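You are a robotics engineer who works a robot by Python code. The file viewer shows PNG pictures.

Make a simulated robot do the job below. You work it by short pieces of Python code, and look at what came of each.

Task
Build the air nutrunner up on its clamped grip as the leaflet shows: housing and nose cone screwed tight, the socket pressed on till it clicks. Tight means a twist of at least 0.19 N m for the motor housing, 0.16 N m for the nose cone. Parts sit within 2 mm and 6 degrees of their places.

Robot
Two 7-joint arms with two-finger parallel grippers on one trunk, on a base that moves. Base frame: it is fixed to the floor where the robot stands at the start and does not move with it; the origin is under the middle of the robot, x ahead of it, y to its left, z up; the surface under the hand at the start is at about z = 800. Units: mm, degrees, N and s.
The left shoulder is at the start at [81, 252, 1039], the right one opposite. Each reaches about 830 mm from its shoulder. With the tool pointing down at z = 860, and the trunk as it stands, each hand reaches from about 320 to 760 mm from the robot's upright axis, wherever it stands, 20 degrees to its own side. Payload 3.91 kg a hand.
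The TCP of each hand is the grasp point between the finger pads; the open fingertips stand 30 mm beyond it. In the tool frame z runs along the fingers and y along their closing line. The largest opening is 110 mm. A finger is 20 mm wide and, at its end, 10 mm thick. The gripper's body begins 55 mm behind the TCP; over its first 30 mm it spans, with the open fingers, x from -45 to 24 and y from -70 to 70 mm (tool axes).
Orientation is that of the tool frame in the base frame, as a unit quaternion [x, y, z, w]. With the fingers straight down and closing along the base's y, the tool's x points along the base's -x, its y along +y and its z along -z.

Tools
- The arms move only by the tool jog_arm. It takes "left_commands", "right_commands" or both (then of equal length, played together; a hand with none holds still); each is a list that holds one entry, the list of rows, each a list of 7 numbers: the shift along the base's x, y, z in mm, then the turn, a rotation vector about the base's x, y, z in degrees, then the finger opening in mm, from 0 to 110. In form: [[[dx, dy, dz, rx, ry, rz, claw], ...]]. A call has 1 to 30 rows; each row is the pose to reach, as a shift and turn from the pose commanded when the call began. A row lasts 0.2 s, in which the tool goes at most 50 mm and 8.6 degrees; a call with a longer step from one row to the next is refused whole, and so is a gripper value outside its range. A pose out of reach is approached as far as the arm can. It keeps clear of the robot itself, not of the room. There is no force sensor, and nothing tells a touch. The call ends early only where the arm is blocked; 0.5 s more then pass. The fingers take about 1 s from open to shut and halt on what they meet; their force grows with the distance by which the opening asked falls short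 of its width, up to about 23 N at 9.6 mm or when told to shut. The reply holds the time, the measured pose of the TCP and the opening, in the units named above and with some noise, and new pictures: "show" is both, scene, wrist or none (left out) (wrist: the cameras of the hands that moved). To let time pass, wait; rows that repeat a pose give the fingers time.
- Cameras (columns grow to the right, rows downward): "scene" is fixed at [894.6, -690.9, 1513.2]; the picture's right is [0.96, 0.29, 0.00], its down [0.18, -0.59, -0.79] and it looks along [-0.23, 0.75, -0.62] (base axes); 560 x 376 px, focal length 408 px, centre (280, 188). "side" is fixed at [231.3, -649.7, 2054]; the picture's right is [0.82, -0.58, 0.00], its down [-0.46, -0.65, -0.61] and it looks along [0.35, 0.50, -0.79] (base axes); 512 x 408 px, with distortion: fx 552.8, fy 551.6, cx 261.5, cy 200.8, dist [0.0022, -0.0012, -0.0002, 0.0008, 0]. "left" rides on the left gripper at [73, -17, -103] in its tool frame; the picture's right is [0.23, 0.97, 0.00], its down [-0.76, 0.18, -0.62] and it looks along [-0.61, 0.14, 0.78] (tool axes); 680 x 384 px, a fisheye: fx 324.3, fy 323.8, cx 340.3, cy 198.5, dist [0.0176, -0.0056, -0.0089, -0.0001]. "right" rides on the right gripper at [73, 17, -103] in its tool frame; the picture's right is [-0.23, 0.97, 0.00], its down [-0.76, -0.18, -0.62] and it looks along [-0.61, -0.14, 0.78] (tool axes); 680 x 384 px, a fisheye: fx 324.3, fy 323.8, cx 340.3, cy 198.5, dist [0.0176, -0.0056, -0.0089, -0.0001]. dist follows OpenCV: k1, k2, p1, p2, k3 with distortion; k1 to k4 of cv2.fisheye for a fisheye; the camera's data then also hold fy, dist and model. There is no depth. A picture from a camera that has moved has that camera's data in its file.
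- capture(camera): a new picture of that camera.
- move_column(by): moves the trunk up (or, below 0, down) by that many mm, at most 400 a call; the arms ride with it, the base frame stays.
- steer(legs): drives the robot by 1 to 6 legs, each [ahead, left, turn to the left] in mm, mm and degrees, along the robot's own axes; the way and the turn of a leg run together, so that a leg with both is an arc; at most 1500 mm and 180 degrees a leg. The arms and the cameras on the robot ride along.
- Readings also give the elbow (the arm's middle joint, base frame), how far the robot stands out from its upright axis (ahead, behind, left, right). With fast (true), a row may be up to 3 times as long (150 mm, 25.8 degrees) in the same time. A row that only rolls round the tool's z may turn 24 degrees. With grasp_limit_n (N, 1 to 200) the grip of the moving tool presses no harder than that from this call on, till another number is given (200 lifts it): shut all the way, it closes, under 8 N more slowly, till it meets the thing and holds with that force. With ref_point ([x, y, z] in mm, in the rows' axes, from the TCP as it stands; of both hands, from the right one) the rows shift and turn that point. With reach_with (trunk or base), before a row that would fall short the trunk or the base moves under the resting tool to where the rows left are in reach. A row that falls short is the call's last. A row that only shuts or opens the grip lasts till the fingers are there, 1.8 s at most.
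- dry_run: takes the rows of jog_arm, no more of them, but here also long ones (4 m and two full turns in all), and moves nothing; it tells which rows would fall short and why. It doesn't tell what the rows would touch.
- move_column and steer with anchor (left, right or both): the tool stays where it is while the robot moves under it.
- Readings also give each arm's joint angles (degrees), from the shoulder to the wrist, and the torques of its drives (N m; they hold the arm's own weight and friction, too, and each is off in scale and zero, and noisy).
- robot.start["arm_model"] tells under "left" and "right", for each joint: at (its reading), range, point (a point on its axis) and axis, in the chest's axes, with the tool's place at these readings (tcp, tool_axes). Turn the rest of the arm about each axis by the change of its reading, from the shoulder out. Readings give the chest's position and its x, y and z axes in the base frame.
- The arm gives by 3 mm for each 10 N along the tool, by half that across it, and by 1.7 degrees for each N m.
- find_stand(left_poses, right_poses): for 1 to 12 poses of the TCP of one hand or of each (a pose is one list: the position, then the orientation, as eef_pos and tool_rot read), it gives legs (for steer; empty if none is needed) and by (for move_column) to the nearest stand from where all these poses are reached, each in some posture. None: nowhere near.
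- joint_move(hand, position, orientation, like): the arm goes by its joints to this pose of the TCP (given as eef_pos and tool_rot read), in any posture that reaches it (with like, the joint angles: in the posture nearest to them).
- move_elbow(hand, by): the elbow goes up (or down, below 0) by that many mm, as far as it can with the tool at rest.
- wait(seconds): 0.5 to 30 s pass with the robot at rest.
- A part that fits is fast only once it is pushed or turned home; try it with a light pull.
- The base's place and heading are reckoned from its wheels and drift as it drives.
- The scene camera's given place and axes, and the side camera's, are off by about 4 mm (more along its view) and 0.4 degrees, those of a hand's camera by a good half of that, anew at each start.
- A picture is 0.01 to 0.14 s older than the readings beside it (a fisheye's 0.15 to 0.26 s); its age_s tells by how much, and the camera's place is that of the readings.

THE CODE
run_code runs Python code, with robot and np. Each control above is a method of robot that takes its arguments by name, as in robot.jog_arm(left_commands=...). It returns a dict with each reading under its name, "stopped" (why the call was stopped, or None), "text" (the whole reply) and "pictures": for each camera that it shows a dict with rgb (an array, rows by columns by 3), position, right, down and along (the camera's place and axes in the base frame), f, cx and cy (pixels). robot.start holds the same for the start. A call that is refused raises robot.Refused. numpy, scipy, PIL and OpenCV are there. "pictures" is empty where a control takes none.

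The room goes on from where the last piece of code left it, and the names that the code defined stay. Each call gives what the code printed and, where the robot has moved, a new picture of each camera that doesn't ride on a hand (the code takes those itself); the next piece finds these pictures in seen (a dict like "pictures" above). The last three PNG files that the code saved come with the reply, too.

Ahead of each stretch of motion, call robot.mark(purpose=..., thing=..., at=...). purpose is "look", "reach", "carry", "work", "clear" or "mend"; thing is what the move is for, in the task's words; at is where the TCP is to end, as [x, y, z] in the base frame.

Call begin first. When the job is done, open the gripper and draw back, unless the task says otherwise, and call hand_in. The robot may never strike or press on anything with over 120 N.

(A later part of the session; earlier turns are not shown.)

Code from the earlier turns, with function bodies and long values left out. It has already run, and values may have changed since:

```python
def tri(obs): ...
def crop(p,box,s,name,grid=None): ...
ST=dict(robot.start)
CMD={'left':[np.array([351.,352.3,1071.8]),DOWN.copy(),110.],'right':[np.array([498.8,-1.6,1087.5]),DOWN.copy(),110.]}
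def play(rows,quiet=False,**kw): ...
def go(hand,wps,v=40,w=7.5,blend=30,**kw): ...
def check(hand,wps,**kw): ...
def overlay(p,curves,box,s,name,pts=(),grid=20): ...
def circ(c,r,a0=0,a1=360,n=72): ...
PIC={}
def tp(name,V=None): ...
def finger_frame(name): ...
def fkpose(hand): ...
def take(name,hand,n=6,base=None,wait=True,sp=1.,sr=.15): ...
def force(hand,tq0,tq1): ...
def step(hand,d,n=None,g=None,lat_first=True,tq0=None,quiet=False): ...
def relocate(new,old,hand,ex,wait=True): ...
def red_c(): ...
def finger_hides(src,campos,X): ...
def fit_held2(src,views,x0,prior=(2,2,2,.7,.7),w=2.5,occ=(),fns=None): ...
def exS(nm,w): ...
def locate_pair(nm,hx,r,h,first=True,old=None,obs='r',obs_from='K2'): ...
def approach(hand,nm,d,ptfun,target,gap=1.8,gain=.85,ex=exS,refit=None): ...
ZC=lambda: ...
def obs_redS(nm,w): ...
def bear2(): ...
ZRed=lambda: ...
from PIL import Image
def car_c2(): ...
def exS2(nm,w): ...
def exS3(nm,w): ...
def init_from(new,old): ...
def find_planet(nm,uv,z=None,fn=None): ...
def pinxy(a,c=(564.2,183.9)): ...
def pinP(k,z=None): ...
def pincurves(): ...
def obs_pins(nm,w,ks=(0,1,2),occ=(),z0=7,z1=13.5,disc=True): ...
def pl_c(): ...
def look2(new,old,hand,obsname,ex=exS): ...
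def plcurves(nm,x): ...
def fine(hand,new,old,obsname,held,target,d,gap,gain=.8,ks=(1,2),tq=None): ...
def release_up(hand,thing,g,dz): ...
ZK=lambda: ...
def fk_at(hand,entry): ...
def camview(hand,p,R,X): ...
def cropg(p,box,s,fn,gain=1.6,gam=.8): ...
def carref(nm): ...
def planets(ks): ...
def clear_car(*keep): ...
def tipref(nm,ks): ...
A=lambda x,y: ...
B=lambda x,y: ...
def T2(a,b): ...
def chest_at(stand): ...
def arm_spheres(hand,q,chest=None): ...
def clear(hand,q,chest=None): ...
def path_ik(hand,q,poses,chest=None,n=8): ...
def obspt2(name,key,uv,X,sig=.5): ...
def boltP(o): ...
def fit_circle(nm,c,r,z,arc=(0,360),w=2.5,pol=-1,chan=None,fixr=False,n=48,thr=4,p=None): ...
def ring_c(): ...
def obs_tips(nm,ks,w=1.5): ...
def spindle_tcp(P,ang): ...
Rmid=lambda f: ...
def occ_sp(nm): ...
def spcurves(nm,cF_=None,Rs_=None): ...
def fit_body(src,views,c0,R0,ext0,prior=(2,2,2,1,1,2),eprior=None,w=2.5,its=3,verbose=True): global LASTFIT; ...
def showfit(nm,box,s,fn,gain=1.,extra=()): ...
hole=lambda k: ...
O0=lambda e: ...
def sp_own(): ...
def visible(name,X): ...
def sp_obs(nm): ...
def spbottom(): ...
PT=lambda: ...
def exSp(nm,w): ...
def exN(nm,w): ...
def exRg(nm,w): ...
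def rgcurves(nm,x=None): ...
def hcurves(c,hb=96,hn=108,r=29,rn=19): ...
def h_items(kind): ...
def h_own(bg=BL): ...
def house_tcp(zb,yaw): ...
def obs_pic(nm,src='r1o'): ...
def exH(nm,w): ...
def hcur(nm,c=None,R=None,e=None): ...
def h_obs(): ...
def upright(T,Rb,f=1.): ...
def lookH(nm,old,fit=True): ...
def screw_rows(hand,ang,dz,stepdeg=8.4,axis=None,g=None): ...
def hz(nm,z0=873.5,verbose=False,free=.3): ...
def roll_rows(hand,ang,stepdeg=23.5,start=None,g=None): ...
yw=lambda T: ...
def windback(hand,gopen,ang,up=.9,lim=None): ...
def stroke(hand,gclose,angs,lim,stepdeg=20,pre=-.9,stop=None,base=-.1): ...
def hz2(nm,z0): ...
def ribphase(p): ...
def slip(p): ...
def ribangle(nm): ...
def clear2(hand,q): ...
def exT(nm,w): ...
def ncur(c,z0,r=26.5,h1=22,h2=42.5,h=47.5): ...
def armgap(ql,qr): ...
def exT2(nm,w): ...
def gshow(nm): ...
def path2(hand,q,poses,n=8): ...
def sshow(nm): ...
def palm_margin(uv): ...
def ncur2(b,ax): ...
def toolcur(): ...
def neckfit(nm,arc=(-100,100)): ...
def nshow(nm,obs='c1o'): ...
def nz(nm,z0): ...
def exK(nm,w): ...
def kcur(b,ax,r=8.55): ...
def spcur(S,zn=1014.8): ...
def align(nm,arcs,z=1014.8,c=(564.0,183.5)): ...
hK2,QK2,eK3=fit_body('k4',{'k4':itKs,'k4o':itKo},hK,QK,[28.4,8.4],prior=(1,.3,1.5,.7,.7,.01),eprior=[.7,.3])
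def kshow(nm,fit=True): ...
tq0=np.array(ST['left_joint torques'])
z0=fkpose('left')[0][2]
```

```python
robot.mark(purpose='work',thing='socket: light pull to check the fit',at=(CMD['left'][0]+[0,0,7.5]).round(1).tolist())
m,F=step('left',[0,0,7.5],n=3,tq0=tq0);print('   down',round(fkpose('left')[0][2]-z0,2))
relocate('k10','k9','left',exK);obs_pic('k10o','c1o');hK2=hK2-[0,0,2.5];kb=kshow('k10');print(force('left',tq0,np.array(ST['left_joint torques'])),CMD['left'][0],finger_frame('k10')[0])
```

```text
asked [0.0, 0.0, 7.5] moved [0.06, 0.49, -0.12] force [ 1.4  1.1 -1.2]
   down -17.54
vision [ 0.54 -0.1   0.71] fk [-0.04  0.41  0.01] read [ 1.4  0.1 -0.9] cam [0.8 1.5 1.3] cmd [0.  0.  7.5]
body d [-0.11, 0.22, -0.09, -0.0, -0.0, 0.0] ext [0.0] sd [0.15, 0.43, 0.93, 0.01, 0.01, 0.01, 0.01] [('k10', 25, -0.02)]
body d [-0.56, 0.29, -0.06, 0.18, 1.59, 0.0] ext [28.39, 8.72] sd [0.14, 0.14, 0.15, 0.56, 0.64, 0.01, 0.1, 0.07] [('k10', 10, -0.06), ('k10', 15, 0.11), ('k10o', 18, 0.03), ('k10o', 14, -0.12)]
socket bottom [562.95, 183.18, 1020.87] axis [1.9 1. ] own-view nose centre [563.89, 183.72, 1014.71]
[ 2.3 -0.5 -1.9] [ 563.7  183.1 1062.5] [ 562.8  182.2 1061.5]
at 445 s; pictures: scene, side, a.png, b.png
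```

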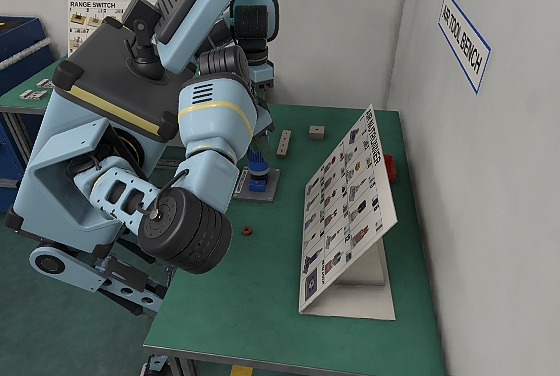

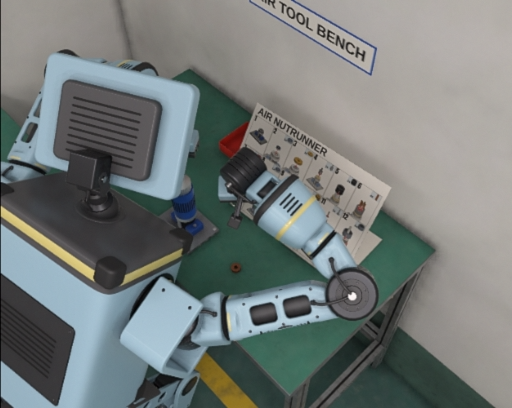

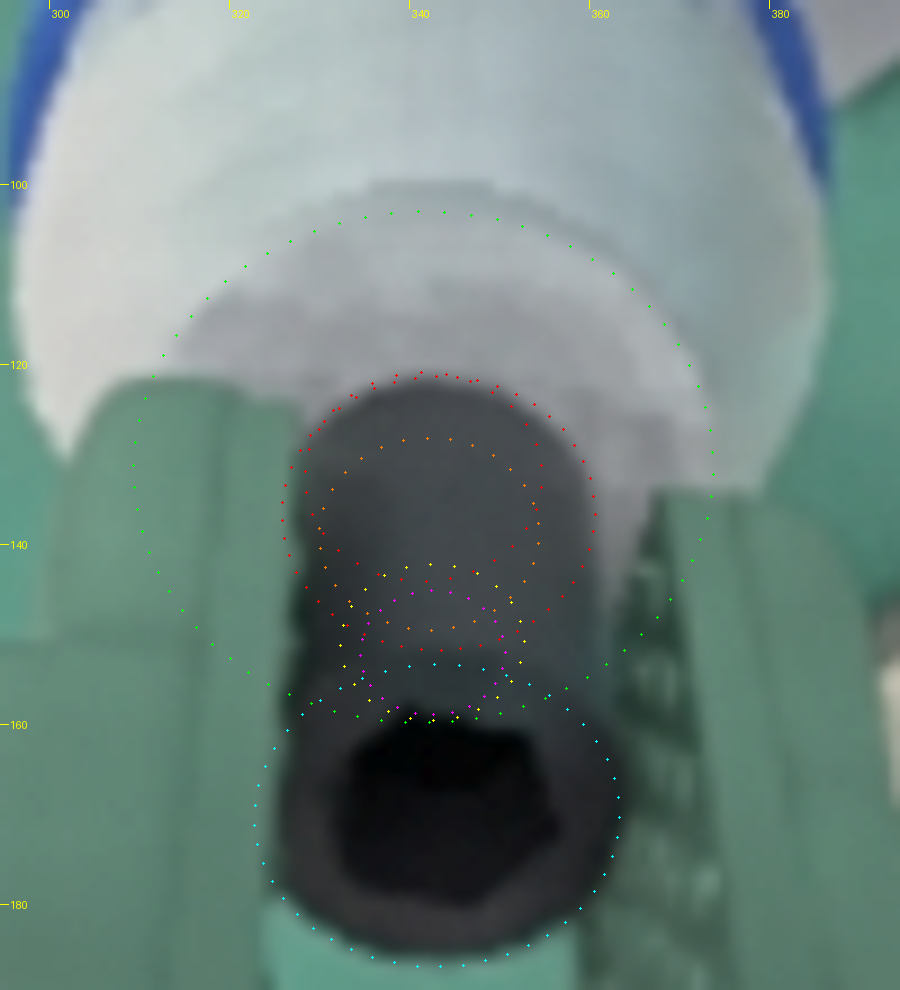

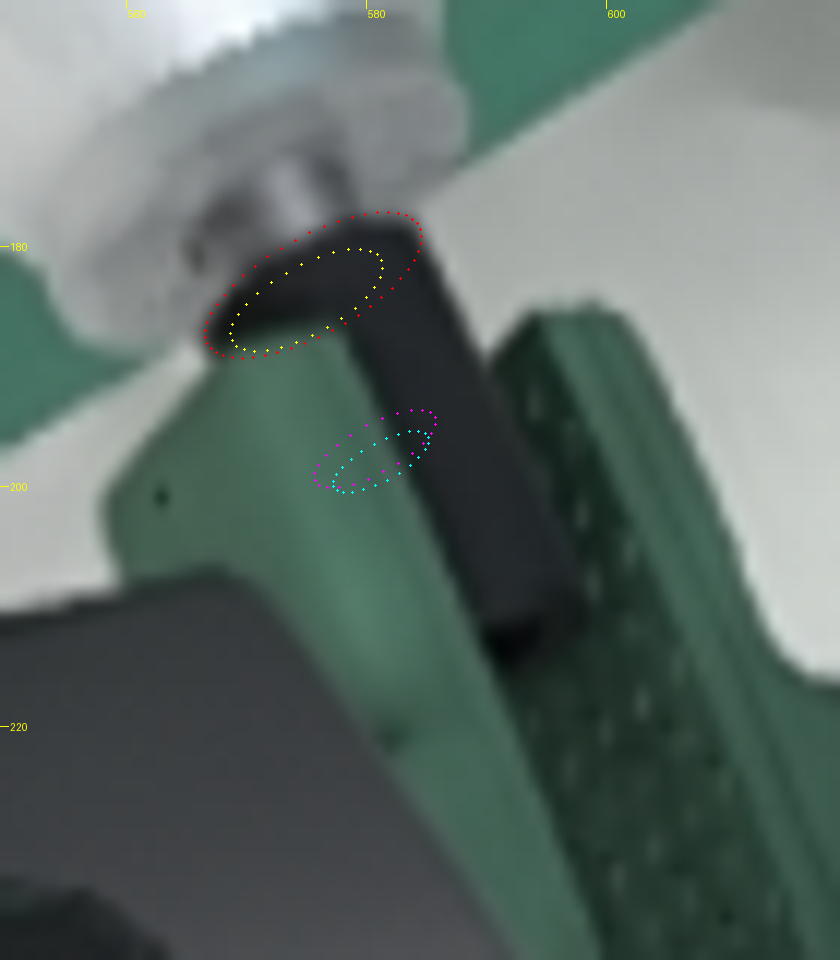

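```python
m,F=step('left',[0,0,2.5],n=2,tq0=tq0);print('   down',round(fkpose('left')[0][2]-z0,2))
relocate('k11','k10','left',exK);obs_pic('k11o','c1o');kb=kshow('k11');print(force('left',tq0,np.array(ST['left_joint torques'])),CMD['left'][0],finger_frame('k11')[0])
ims=[np.array(crop(PIC[k],(550,160,610,230),7,'t.png',10)) for k in ['k4o','k9o','k11o']];Image.fromarray(np.hstack(ims)).save('c.png')
```

```text
asked [0.0, 0.0, 2.5] moved [0.91, 0.38, 1.3] force [ 3.9 -0.4 -7. ]
   down -16.12
vision [0.55 0.24 0.99] fk [0.9  0.41 1.16] read [0.3 0.9 1.1] cam [-0.1 -0.8  0.6] cmd [0.  0.  2.5]
body d [-0.26, 0.02, 0.15, 0.0, 0.0, 0.0] ext [0.0] sd [0.14, 0.44, 0.93, 0.01, 0.01, 0.01, 0.01] [('k11', 22, 0.01)]
body d [-0.97, 0.01, 0.13, -0.16, 2.44, 0.0] ext [28.4, 8.73] sd [0.16, 0.15, 0.15, 0.57, 0.69, 0.01, 0.11, 0.07] [('k11', 10, -0.07), ('k11', 15, -0.11), ('k11o', 18, 0.03), ('k11o', 14, 0.02)]
socket bottom [563.17, 183.17, 1022.05] axis [2.6 1.3] own-view nose centre [563.74, 183.52, 1014.95]
[ 3.2  0.3 -5.8] [ 563.7  183.1 1065. ] [ 563.4  182.5 1062.5]
at 446 s; pictures: scene, side, b.png, t.png, c.png
```

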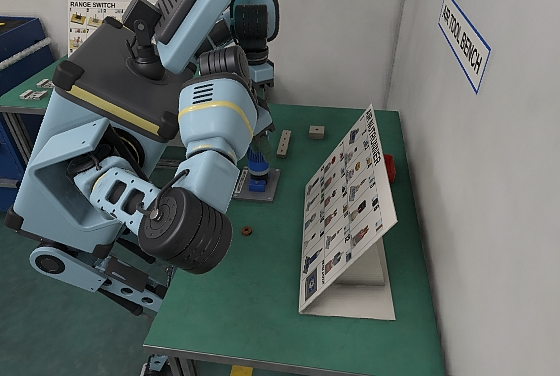

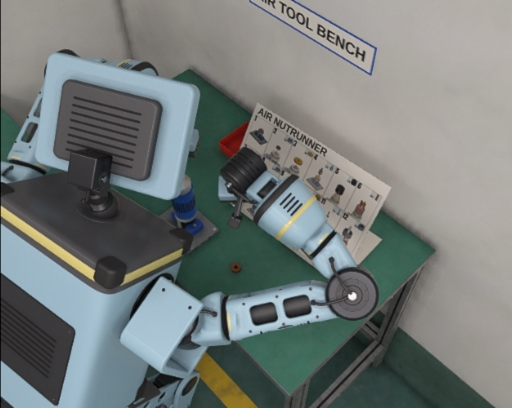

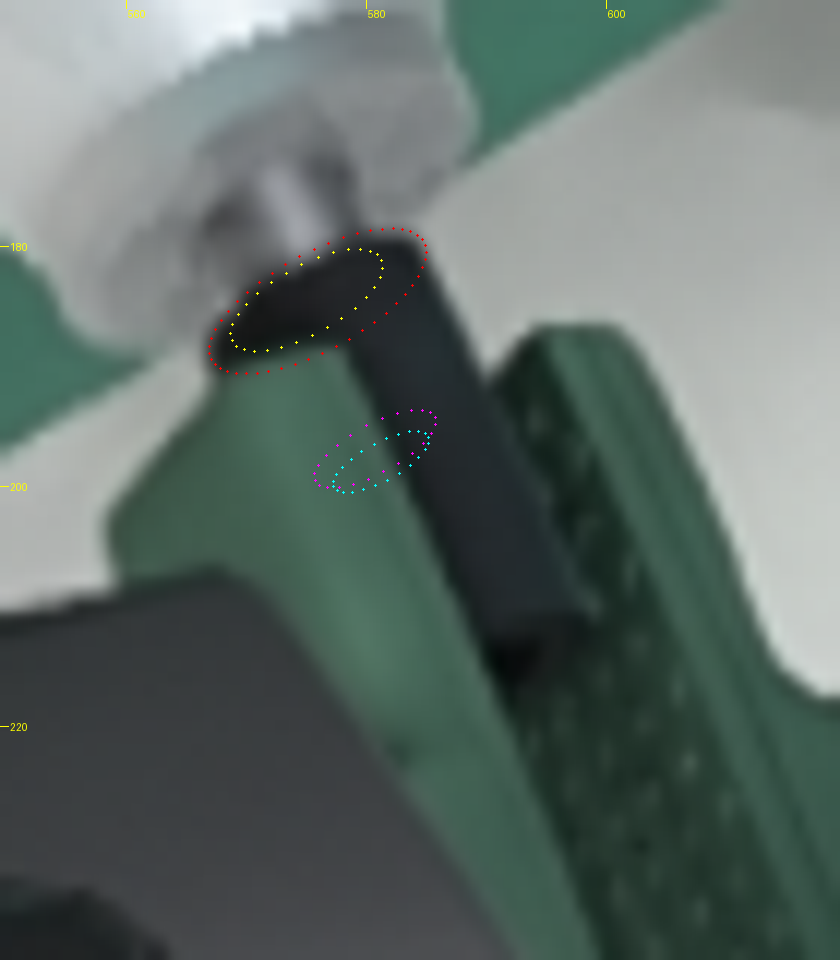

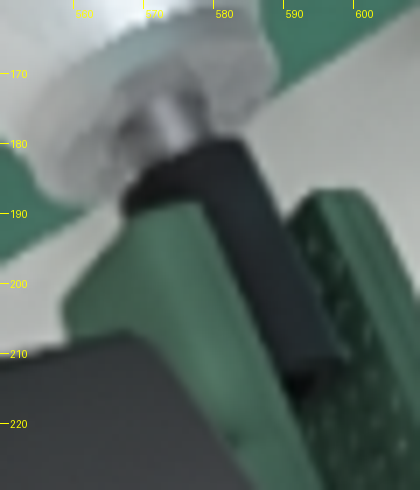

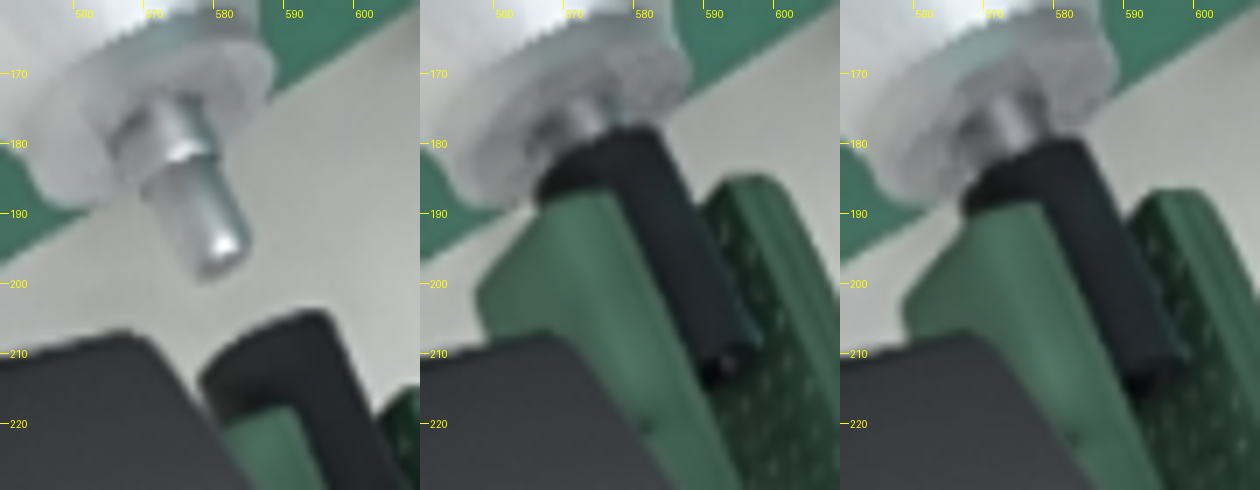

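```python
c,R,g=CMD['left']
robot.mark(purpose='clear',thing='socket',at=(c+[-10,120,45]).round(1).tolist())
play({'left':[(c-[0,0,1.5],R,20),(c-[0,0,1.5],R,36)]})
relocate('k12','k11','left',exK);obs_pic('k12o','c1o')
def sockw(nm,z0=1021):
    it=[('c',O0,lambda e:e[1],(-80,80),dict(pol=1)),('s',lambda e:e[1],1.5,13,-1,dict(pol=1)),('s',lambda e:e[1],1,4,1,dict(pol=1))]
    c,Q,e=fit_body(None,{nm:it},np.r_[563.6,183.4,z0],np.eye(3),[28.4,8.75],prior=(1,.05,3,.01,1,.01),eprior=[.01,.05],verbose=False);return c.round(2).tolist(),np.degrees(Q[0,2]).round(1)
for k in ['k7o','k8o','k9o','k10o','k11o','k12o']: print(k,sockw(k,1025.7 if k=='k7o' else 1021))
ims=[np.array(crop(PIC[k],(550,160,610,230),7,'t.png',10)) for k in ['k10o','k11o','k12o']];Image.fromarray(np.hstack(ims)).save('c.png')
crop(cropg(PIC['k12'],0,0,0,1.4),(285,80,405,200),8,'a.png',10)
```

```text
left t 447.0 pos [ 565.6  182.7 1062.1] meas-cmd [1.9, -0.35, -1.43] drot [0.14, -0.04, 0.14] open 36.4 q [149.0, 16.0, -80.0, 105.0, -62.0, 100.0, -61.0]
vision [0.1  0.08 0.91] fk [-0.07 -0.09  1.1 ] read [-0.4 -0.9  1.2] cam [1.1 0.7 1.8] cmd [ 0.   0.  -1.5]
k7o ([563.77, 183.4, 1025.65], np.float64(0.1))
k8o ([563.97, 183.4, 1020.71], np.float64(0.1))
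k9o ([563.8, 183.4, 1020.58], np.float64(-0.2))
k10o ([563.3, 183.4, 1021.03], np.float64(0.1))
k11o ([563.74, 183.4, 1022.3], np.float64(-0.2))
k12o ([564.06, 183.4, 1020.9], np.float64(-0.3))
at 448 s; pictures: scene, side, t.png, c.png, a.png
```

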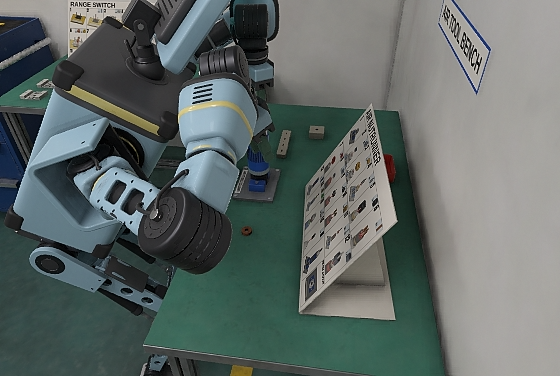

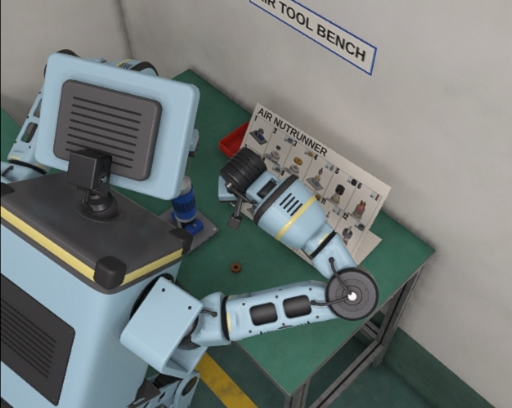

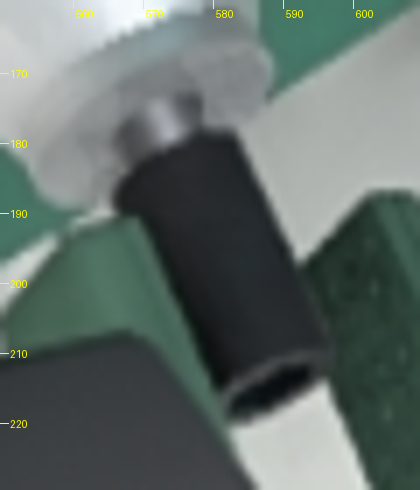

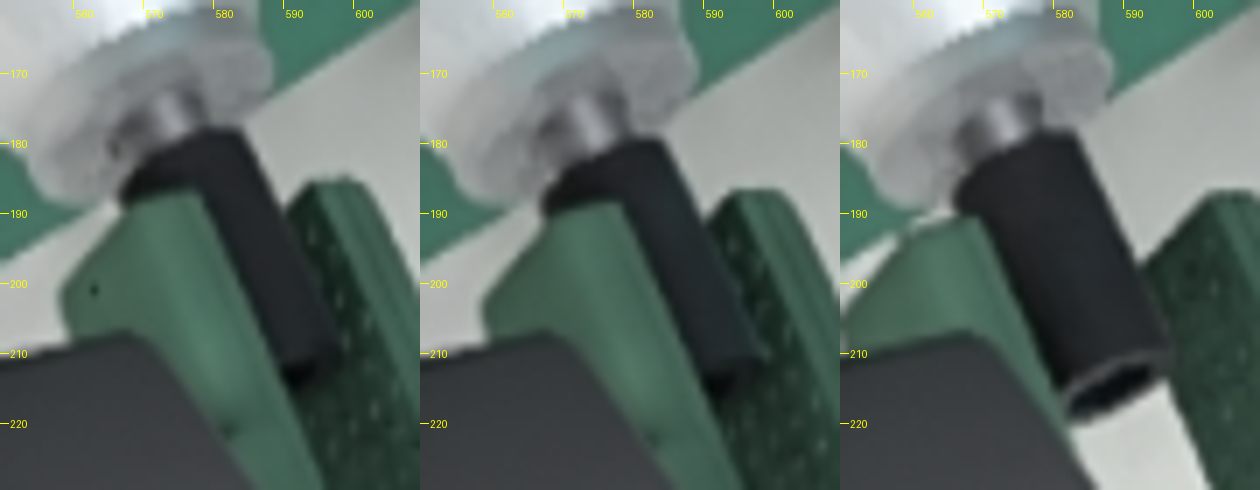

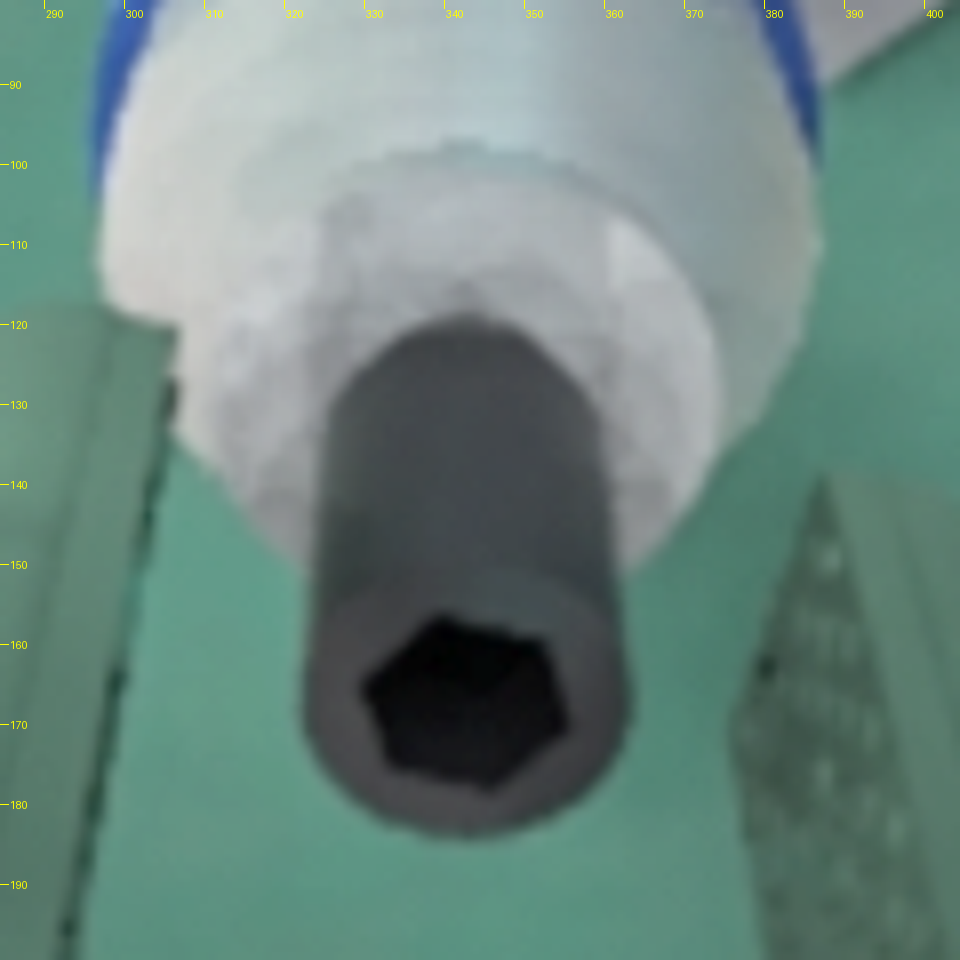

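```python
for k in ['k1o','k4o','k5o','k6o','c10o']:
    it=[('c',O0,lambda e:6.,(-25,45),dict(pol=1,thr=2))]
    try:
        c,Q,e=fit_body(None,{k:it},np.r_[563.9,183.4,1021.8],np.eye(3),[0.],prior=(.05,.05,3,.01,.01,.01),eprior=[.01],verbose=False,w=2);print(k,c.round(2).tolist(),[len(a) for a in LASTFIT[k][1]])
    except Exception as ex: print(k,ex)
# the left camera's earlier side view of the shoulder
print(tri([(tp('p4o'),574.7,267.3),(tp('k4o'),574.9,184.6)]), tri([(tp('p4o'),581.3,278.5),(tp('k4o'),580.5,197.3)]))
ims=[]
for k in ['k4o','k12o']:
    ims.append(np.array(overlay(tp(k),[circ((563.95,183.4,1020.9),8.6,n=60),circ((563.95,183.4,1020.9),6,n=40),circ((563.9,183.4,1014.8),6.7,n=40)],(558,165,594,205),18,'t.png',grid=10)))
Image.fromarray(np.hstack(ims)).save('c.png')
crop(Image.fromarray(PIC['k1o']['rgb']).rotate(0) and PIC['k1o'],(130,10,270,100),9,'a.png',None)
```

```text
k1o [563.9, 183.4, 1022.14] [10]
k4o [563.9, 183.4, 1022.09] [10]
k5o [563.9, 183.4, 1022.08] [10]
k6o [563.9, 183.4, 1021.95] [10]
c10o [563.9, 183.4, 1022.15] [10]
(array([ 563.6,  183.4, 1021.6]), [array([ 0.2, -0.5]), array([0.5, 0.1])]) (array([ 563.8,  182.9, 1033.7]), [array([ 0.2, -0.5]), array([0.6, 0.1])])
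at 448 s; pictures: t.png, c.png, a.png
```

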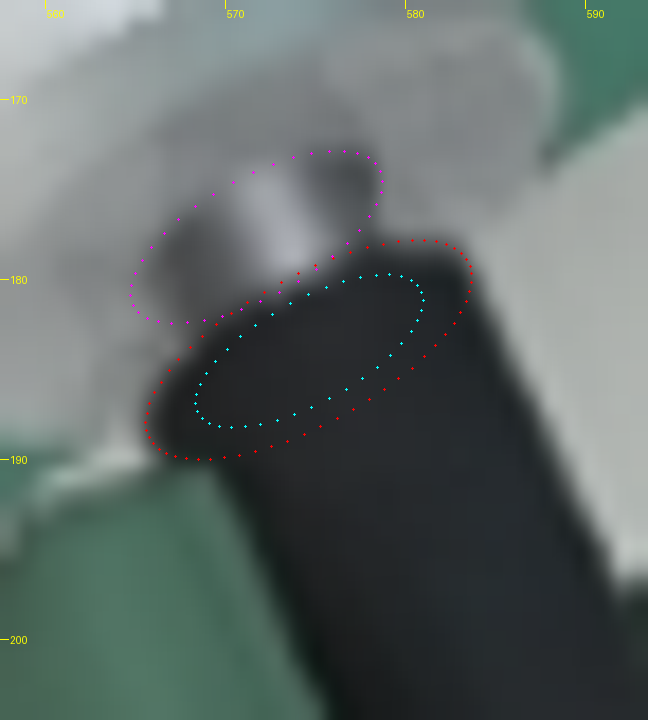

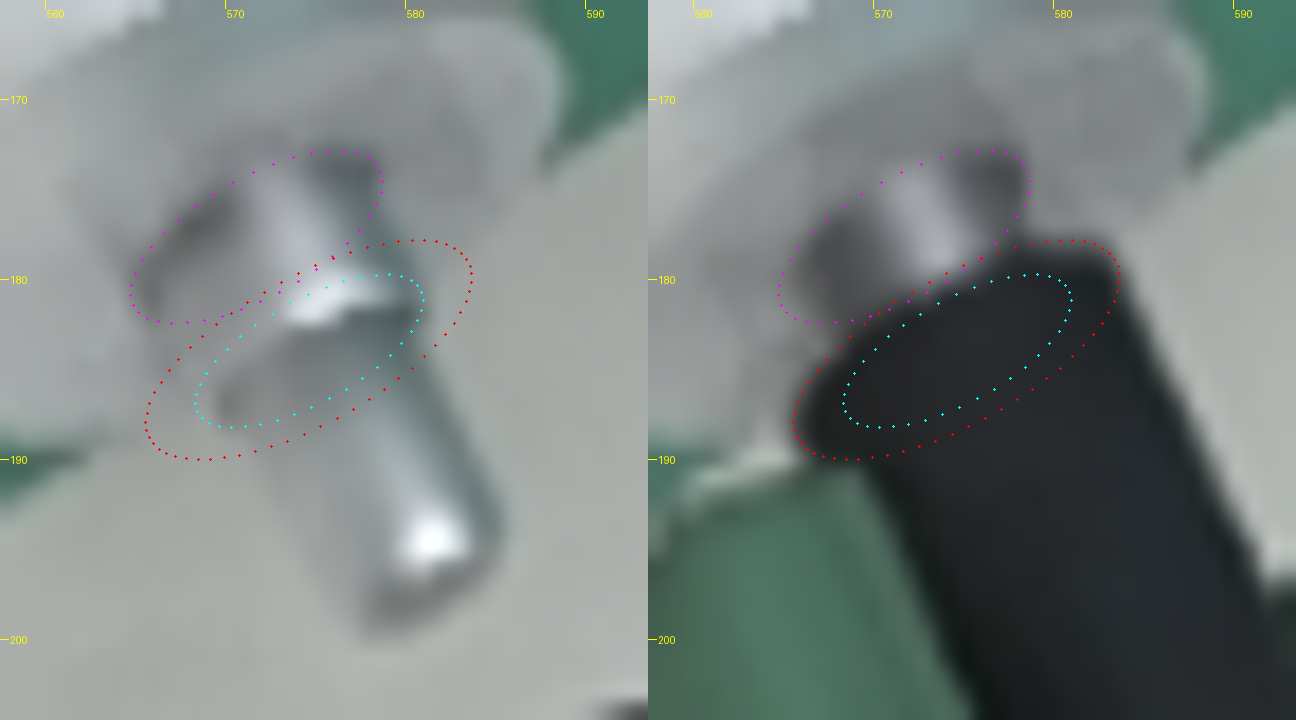

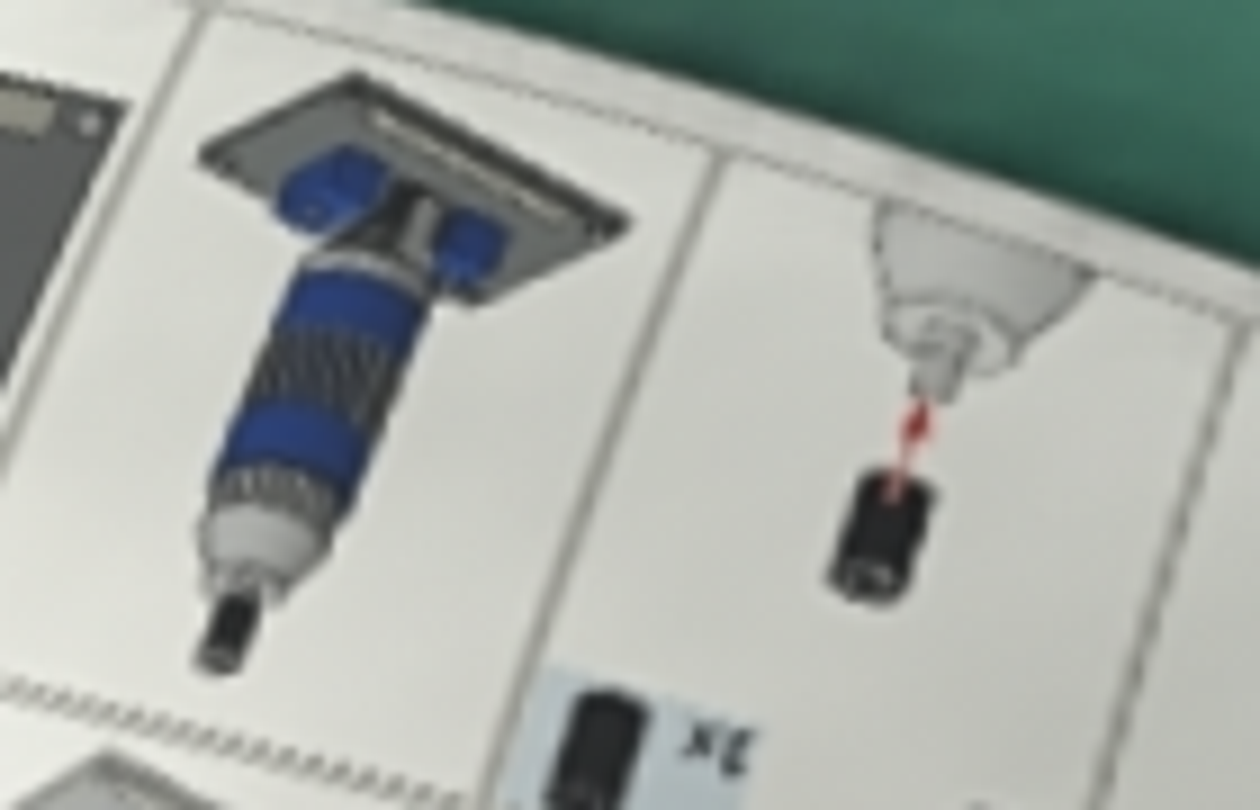

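```python
c,R,g=CMD['left'];u=-R[:,0]
end=np.array([615,370,1075.])
robot.mark(purpose='clear',thing='socket and the finished nutrunner',at=end.tolist())
wps=[(c+u*42+[0,0,22],R,50),(end,R,80)]
r=check('left',wps,v=36,blend=25)
if 'every row is in reach' in r['text']:
    go('left',wps,v=36,blend=25)
    take('z1','left');obs_pic('z1o','c1o');print(sockw('z1o'),nz('z1o',967.5))
    Image.fromarray(PIC['z1o']['rgb']).resize((1360,768),Image.BICUBIC).save('a.png')
    Image.fromarray(PIC['z1']['rgb']).resize((1360,768),Image.BICUBIC).save('b.png')
```

```text
7 rows; every row is in reach
left t 449.3 pos [ 615.3  368.2 1073. ] meas-cmd [0.3, -1.8, -2.0] drot [0.07, 0.43, -0.07] open 80.0 q [148.0, 36.0, -86.0, 95.0, -67.0, 107.0, -92.0]
([564.1, 183.4, 1020.91], np.float64(-0.3)) (np.float64(967.37), [10, 11, 25, 36])
at 450 s; pictures: scene, side, a.png, b.png
```

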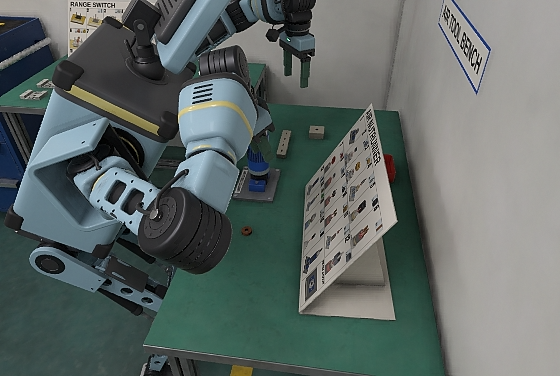

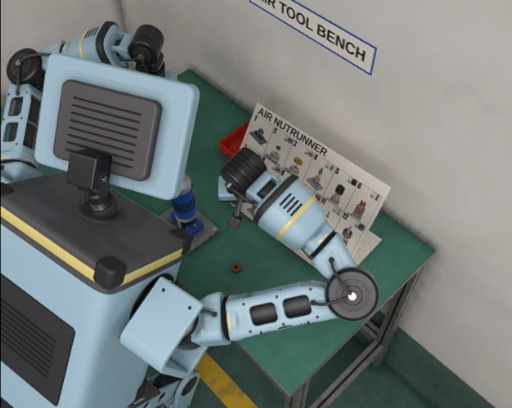

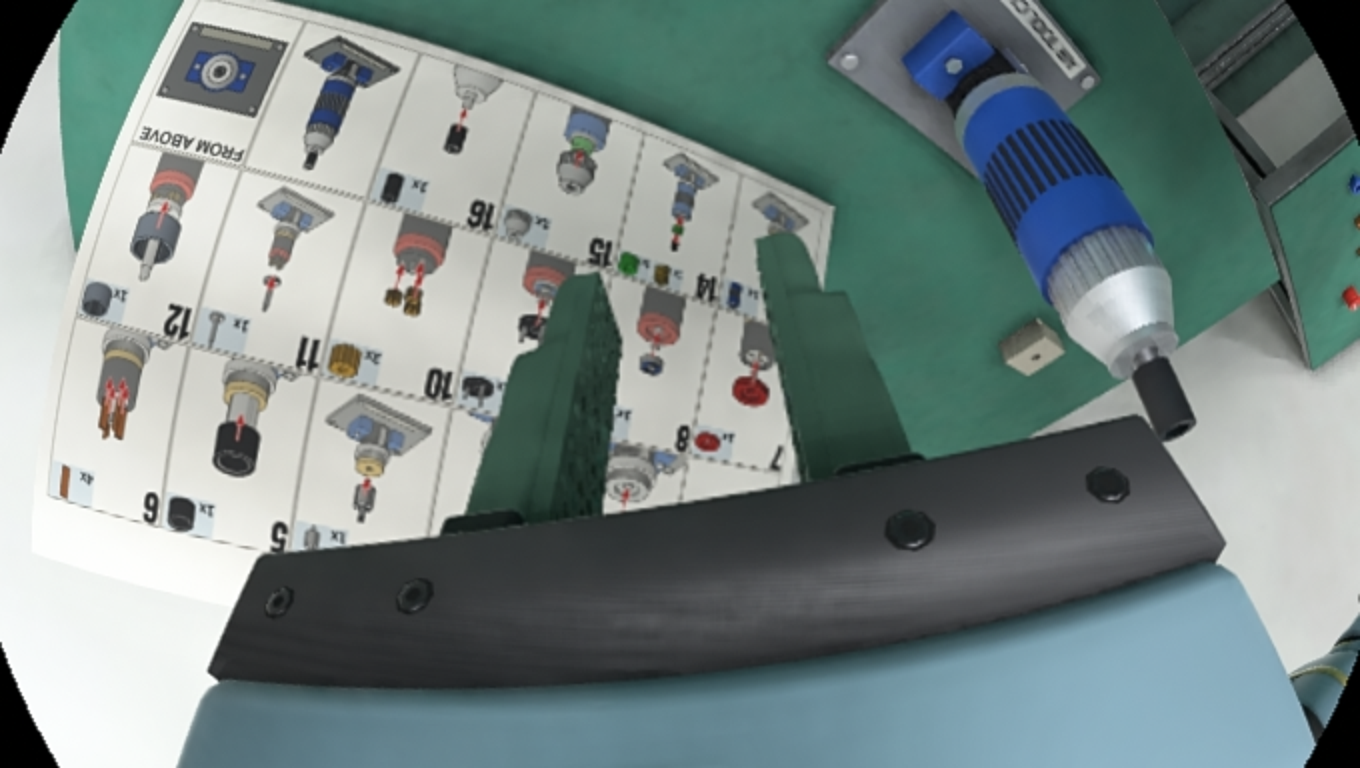

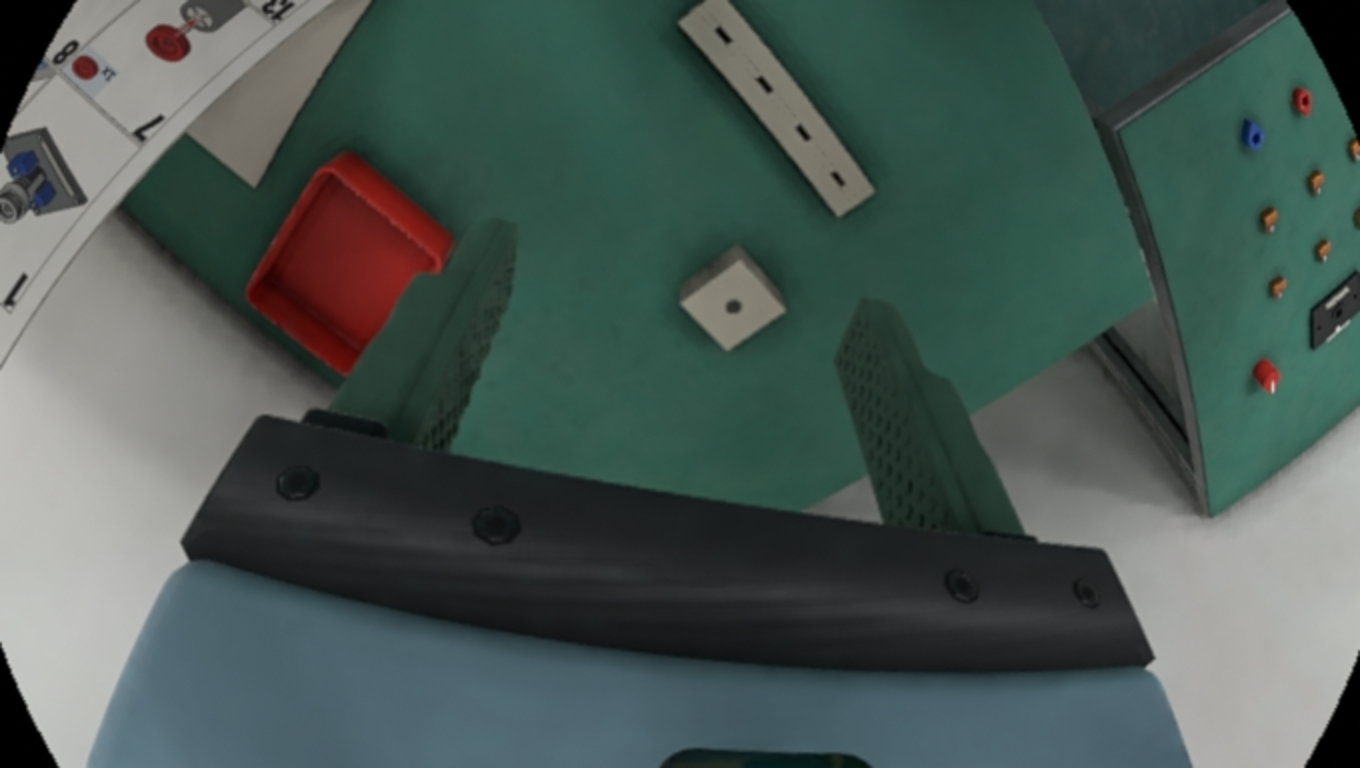

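Request:
hand_in()

```text
Handed in.
```

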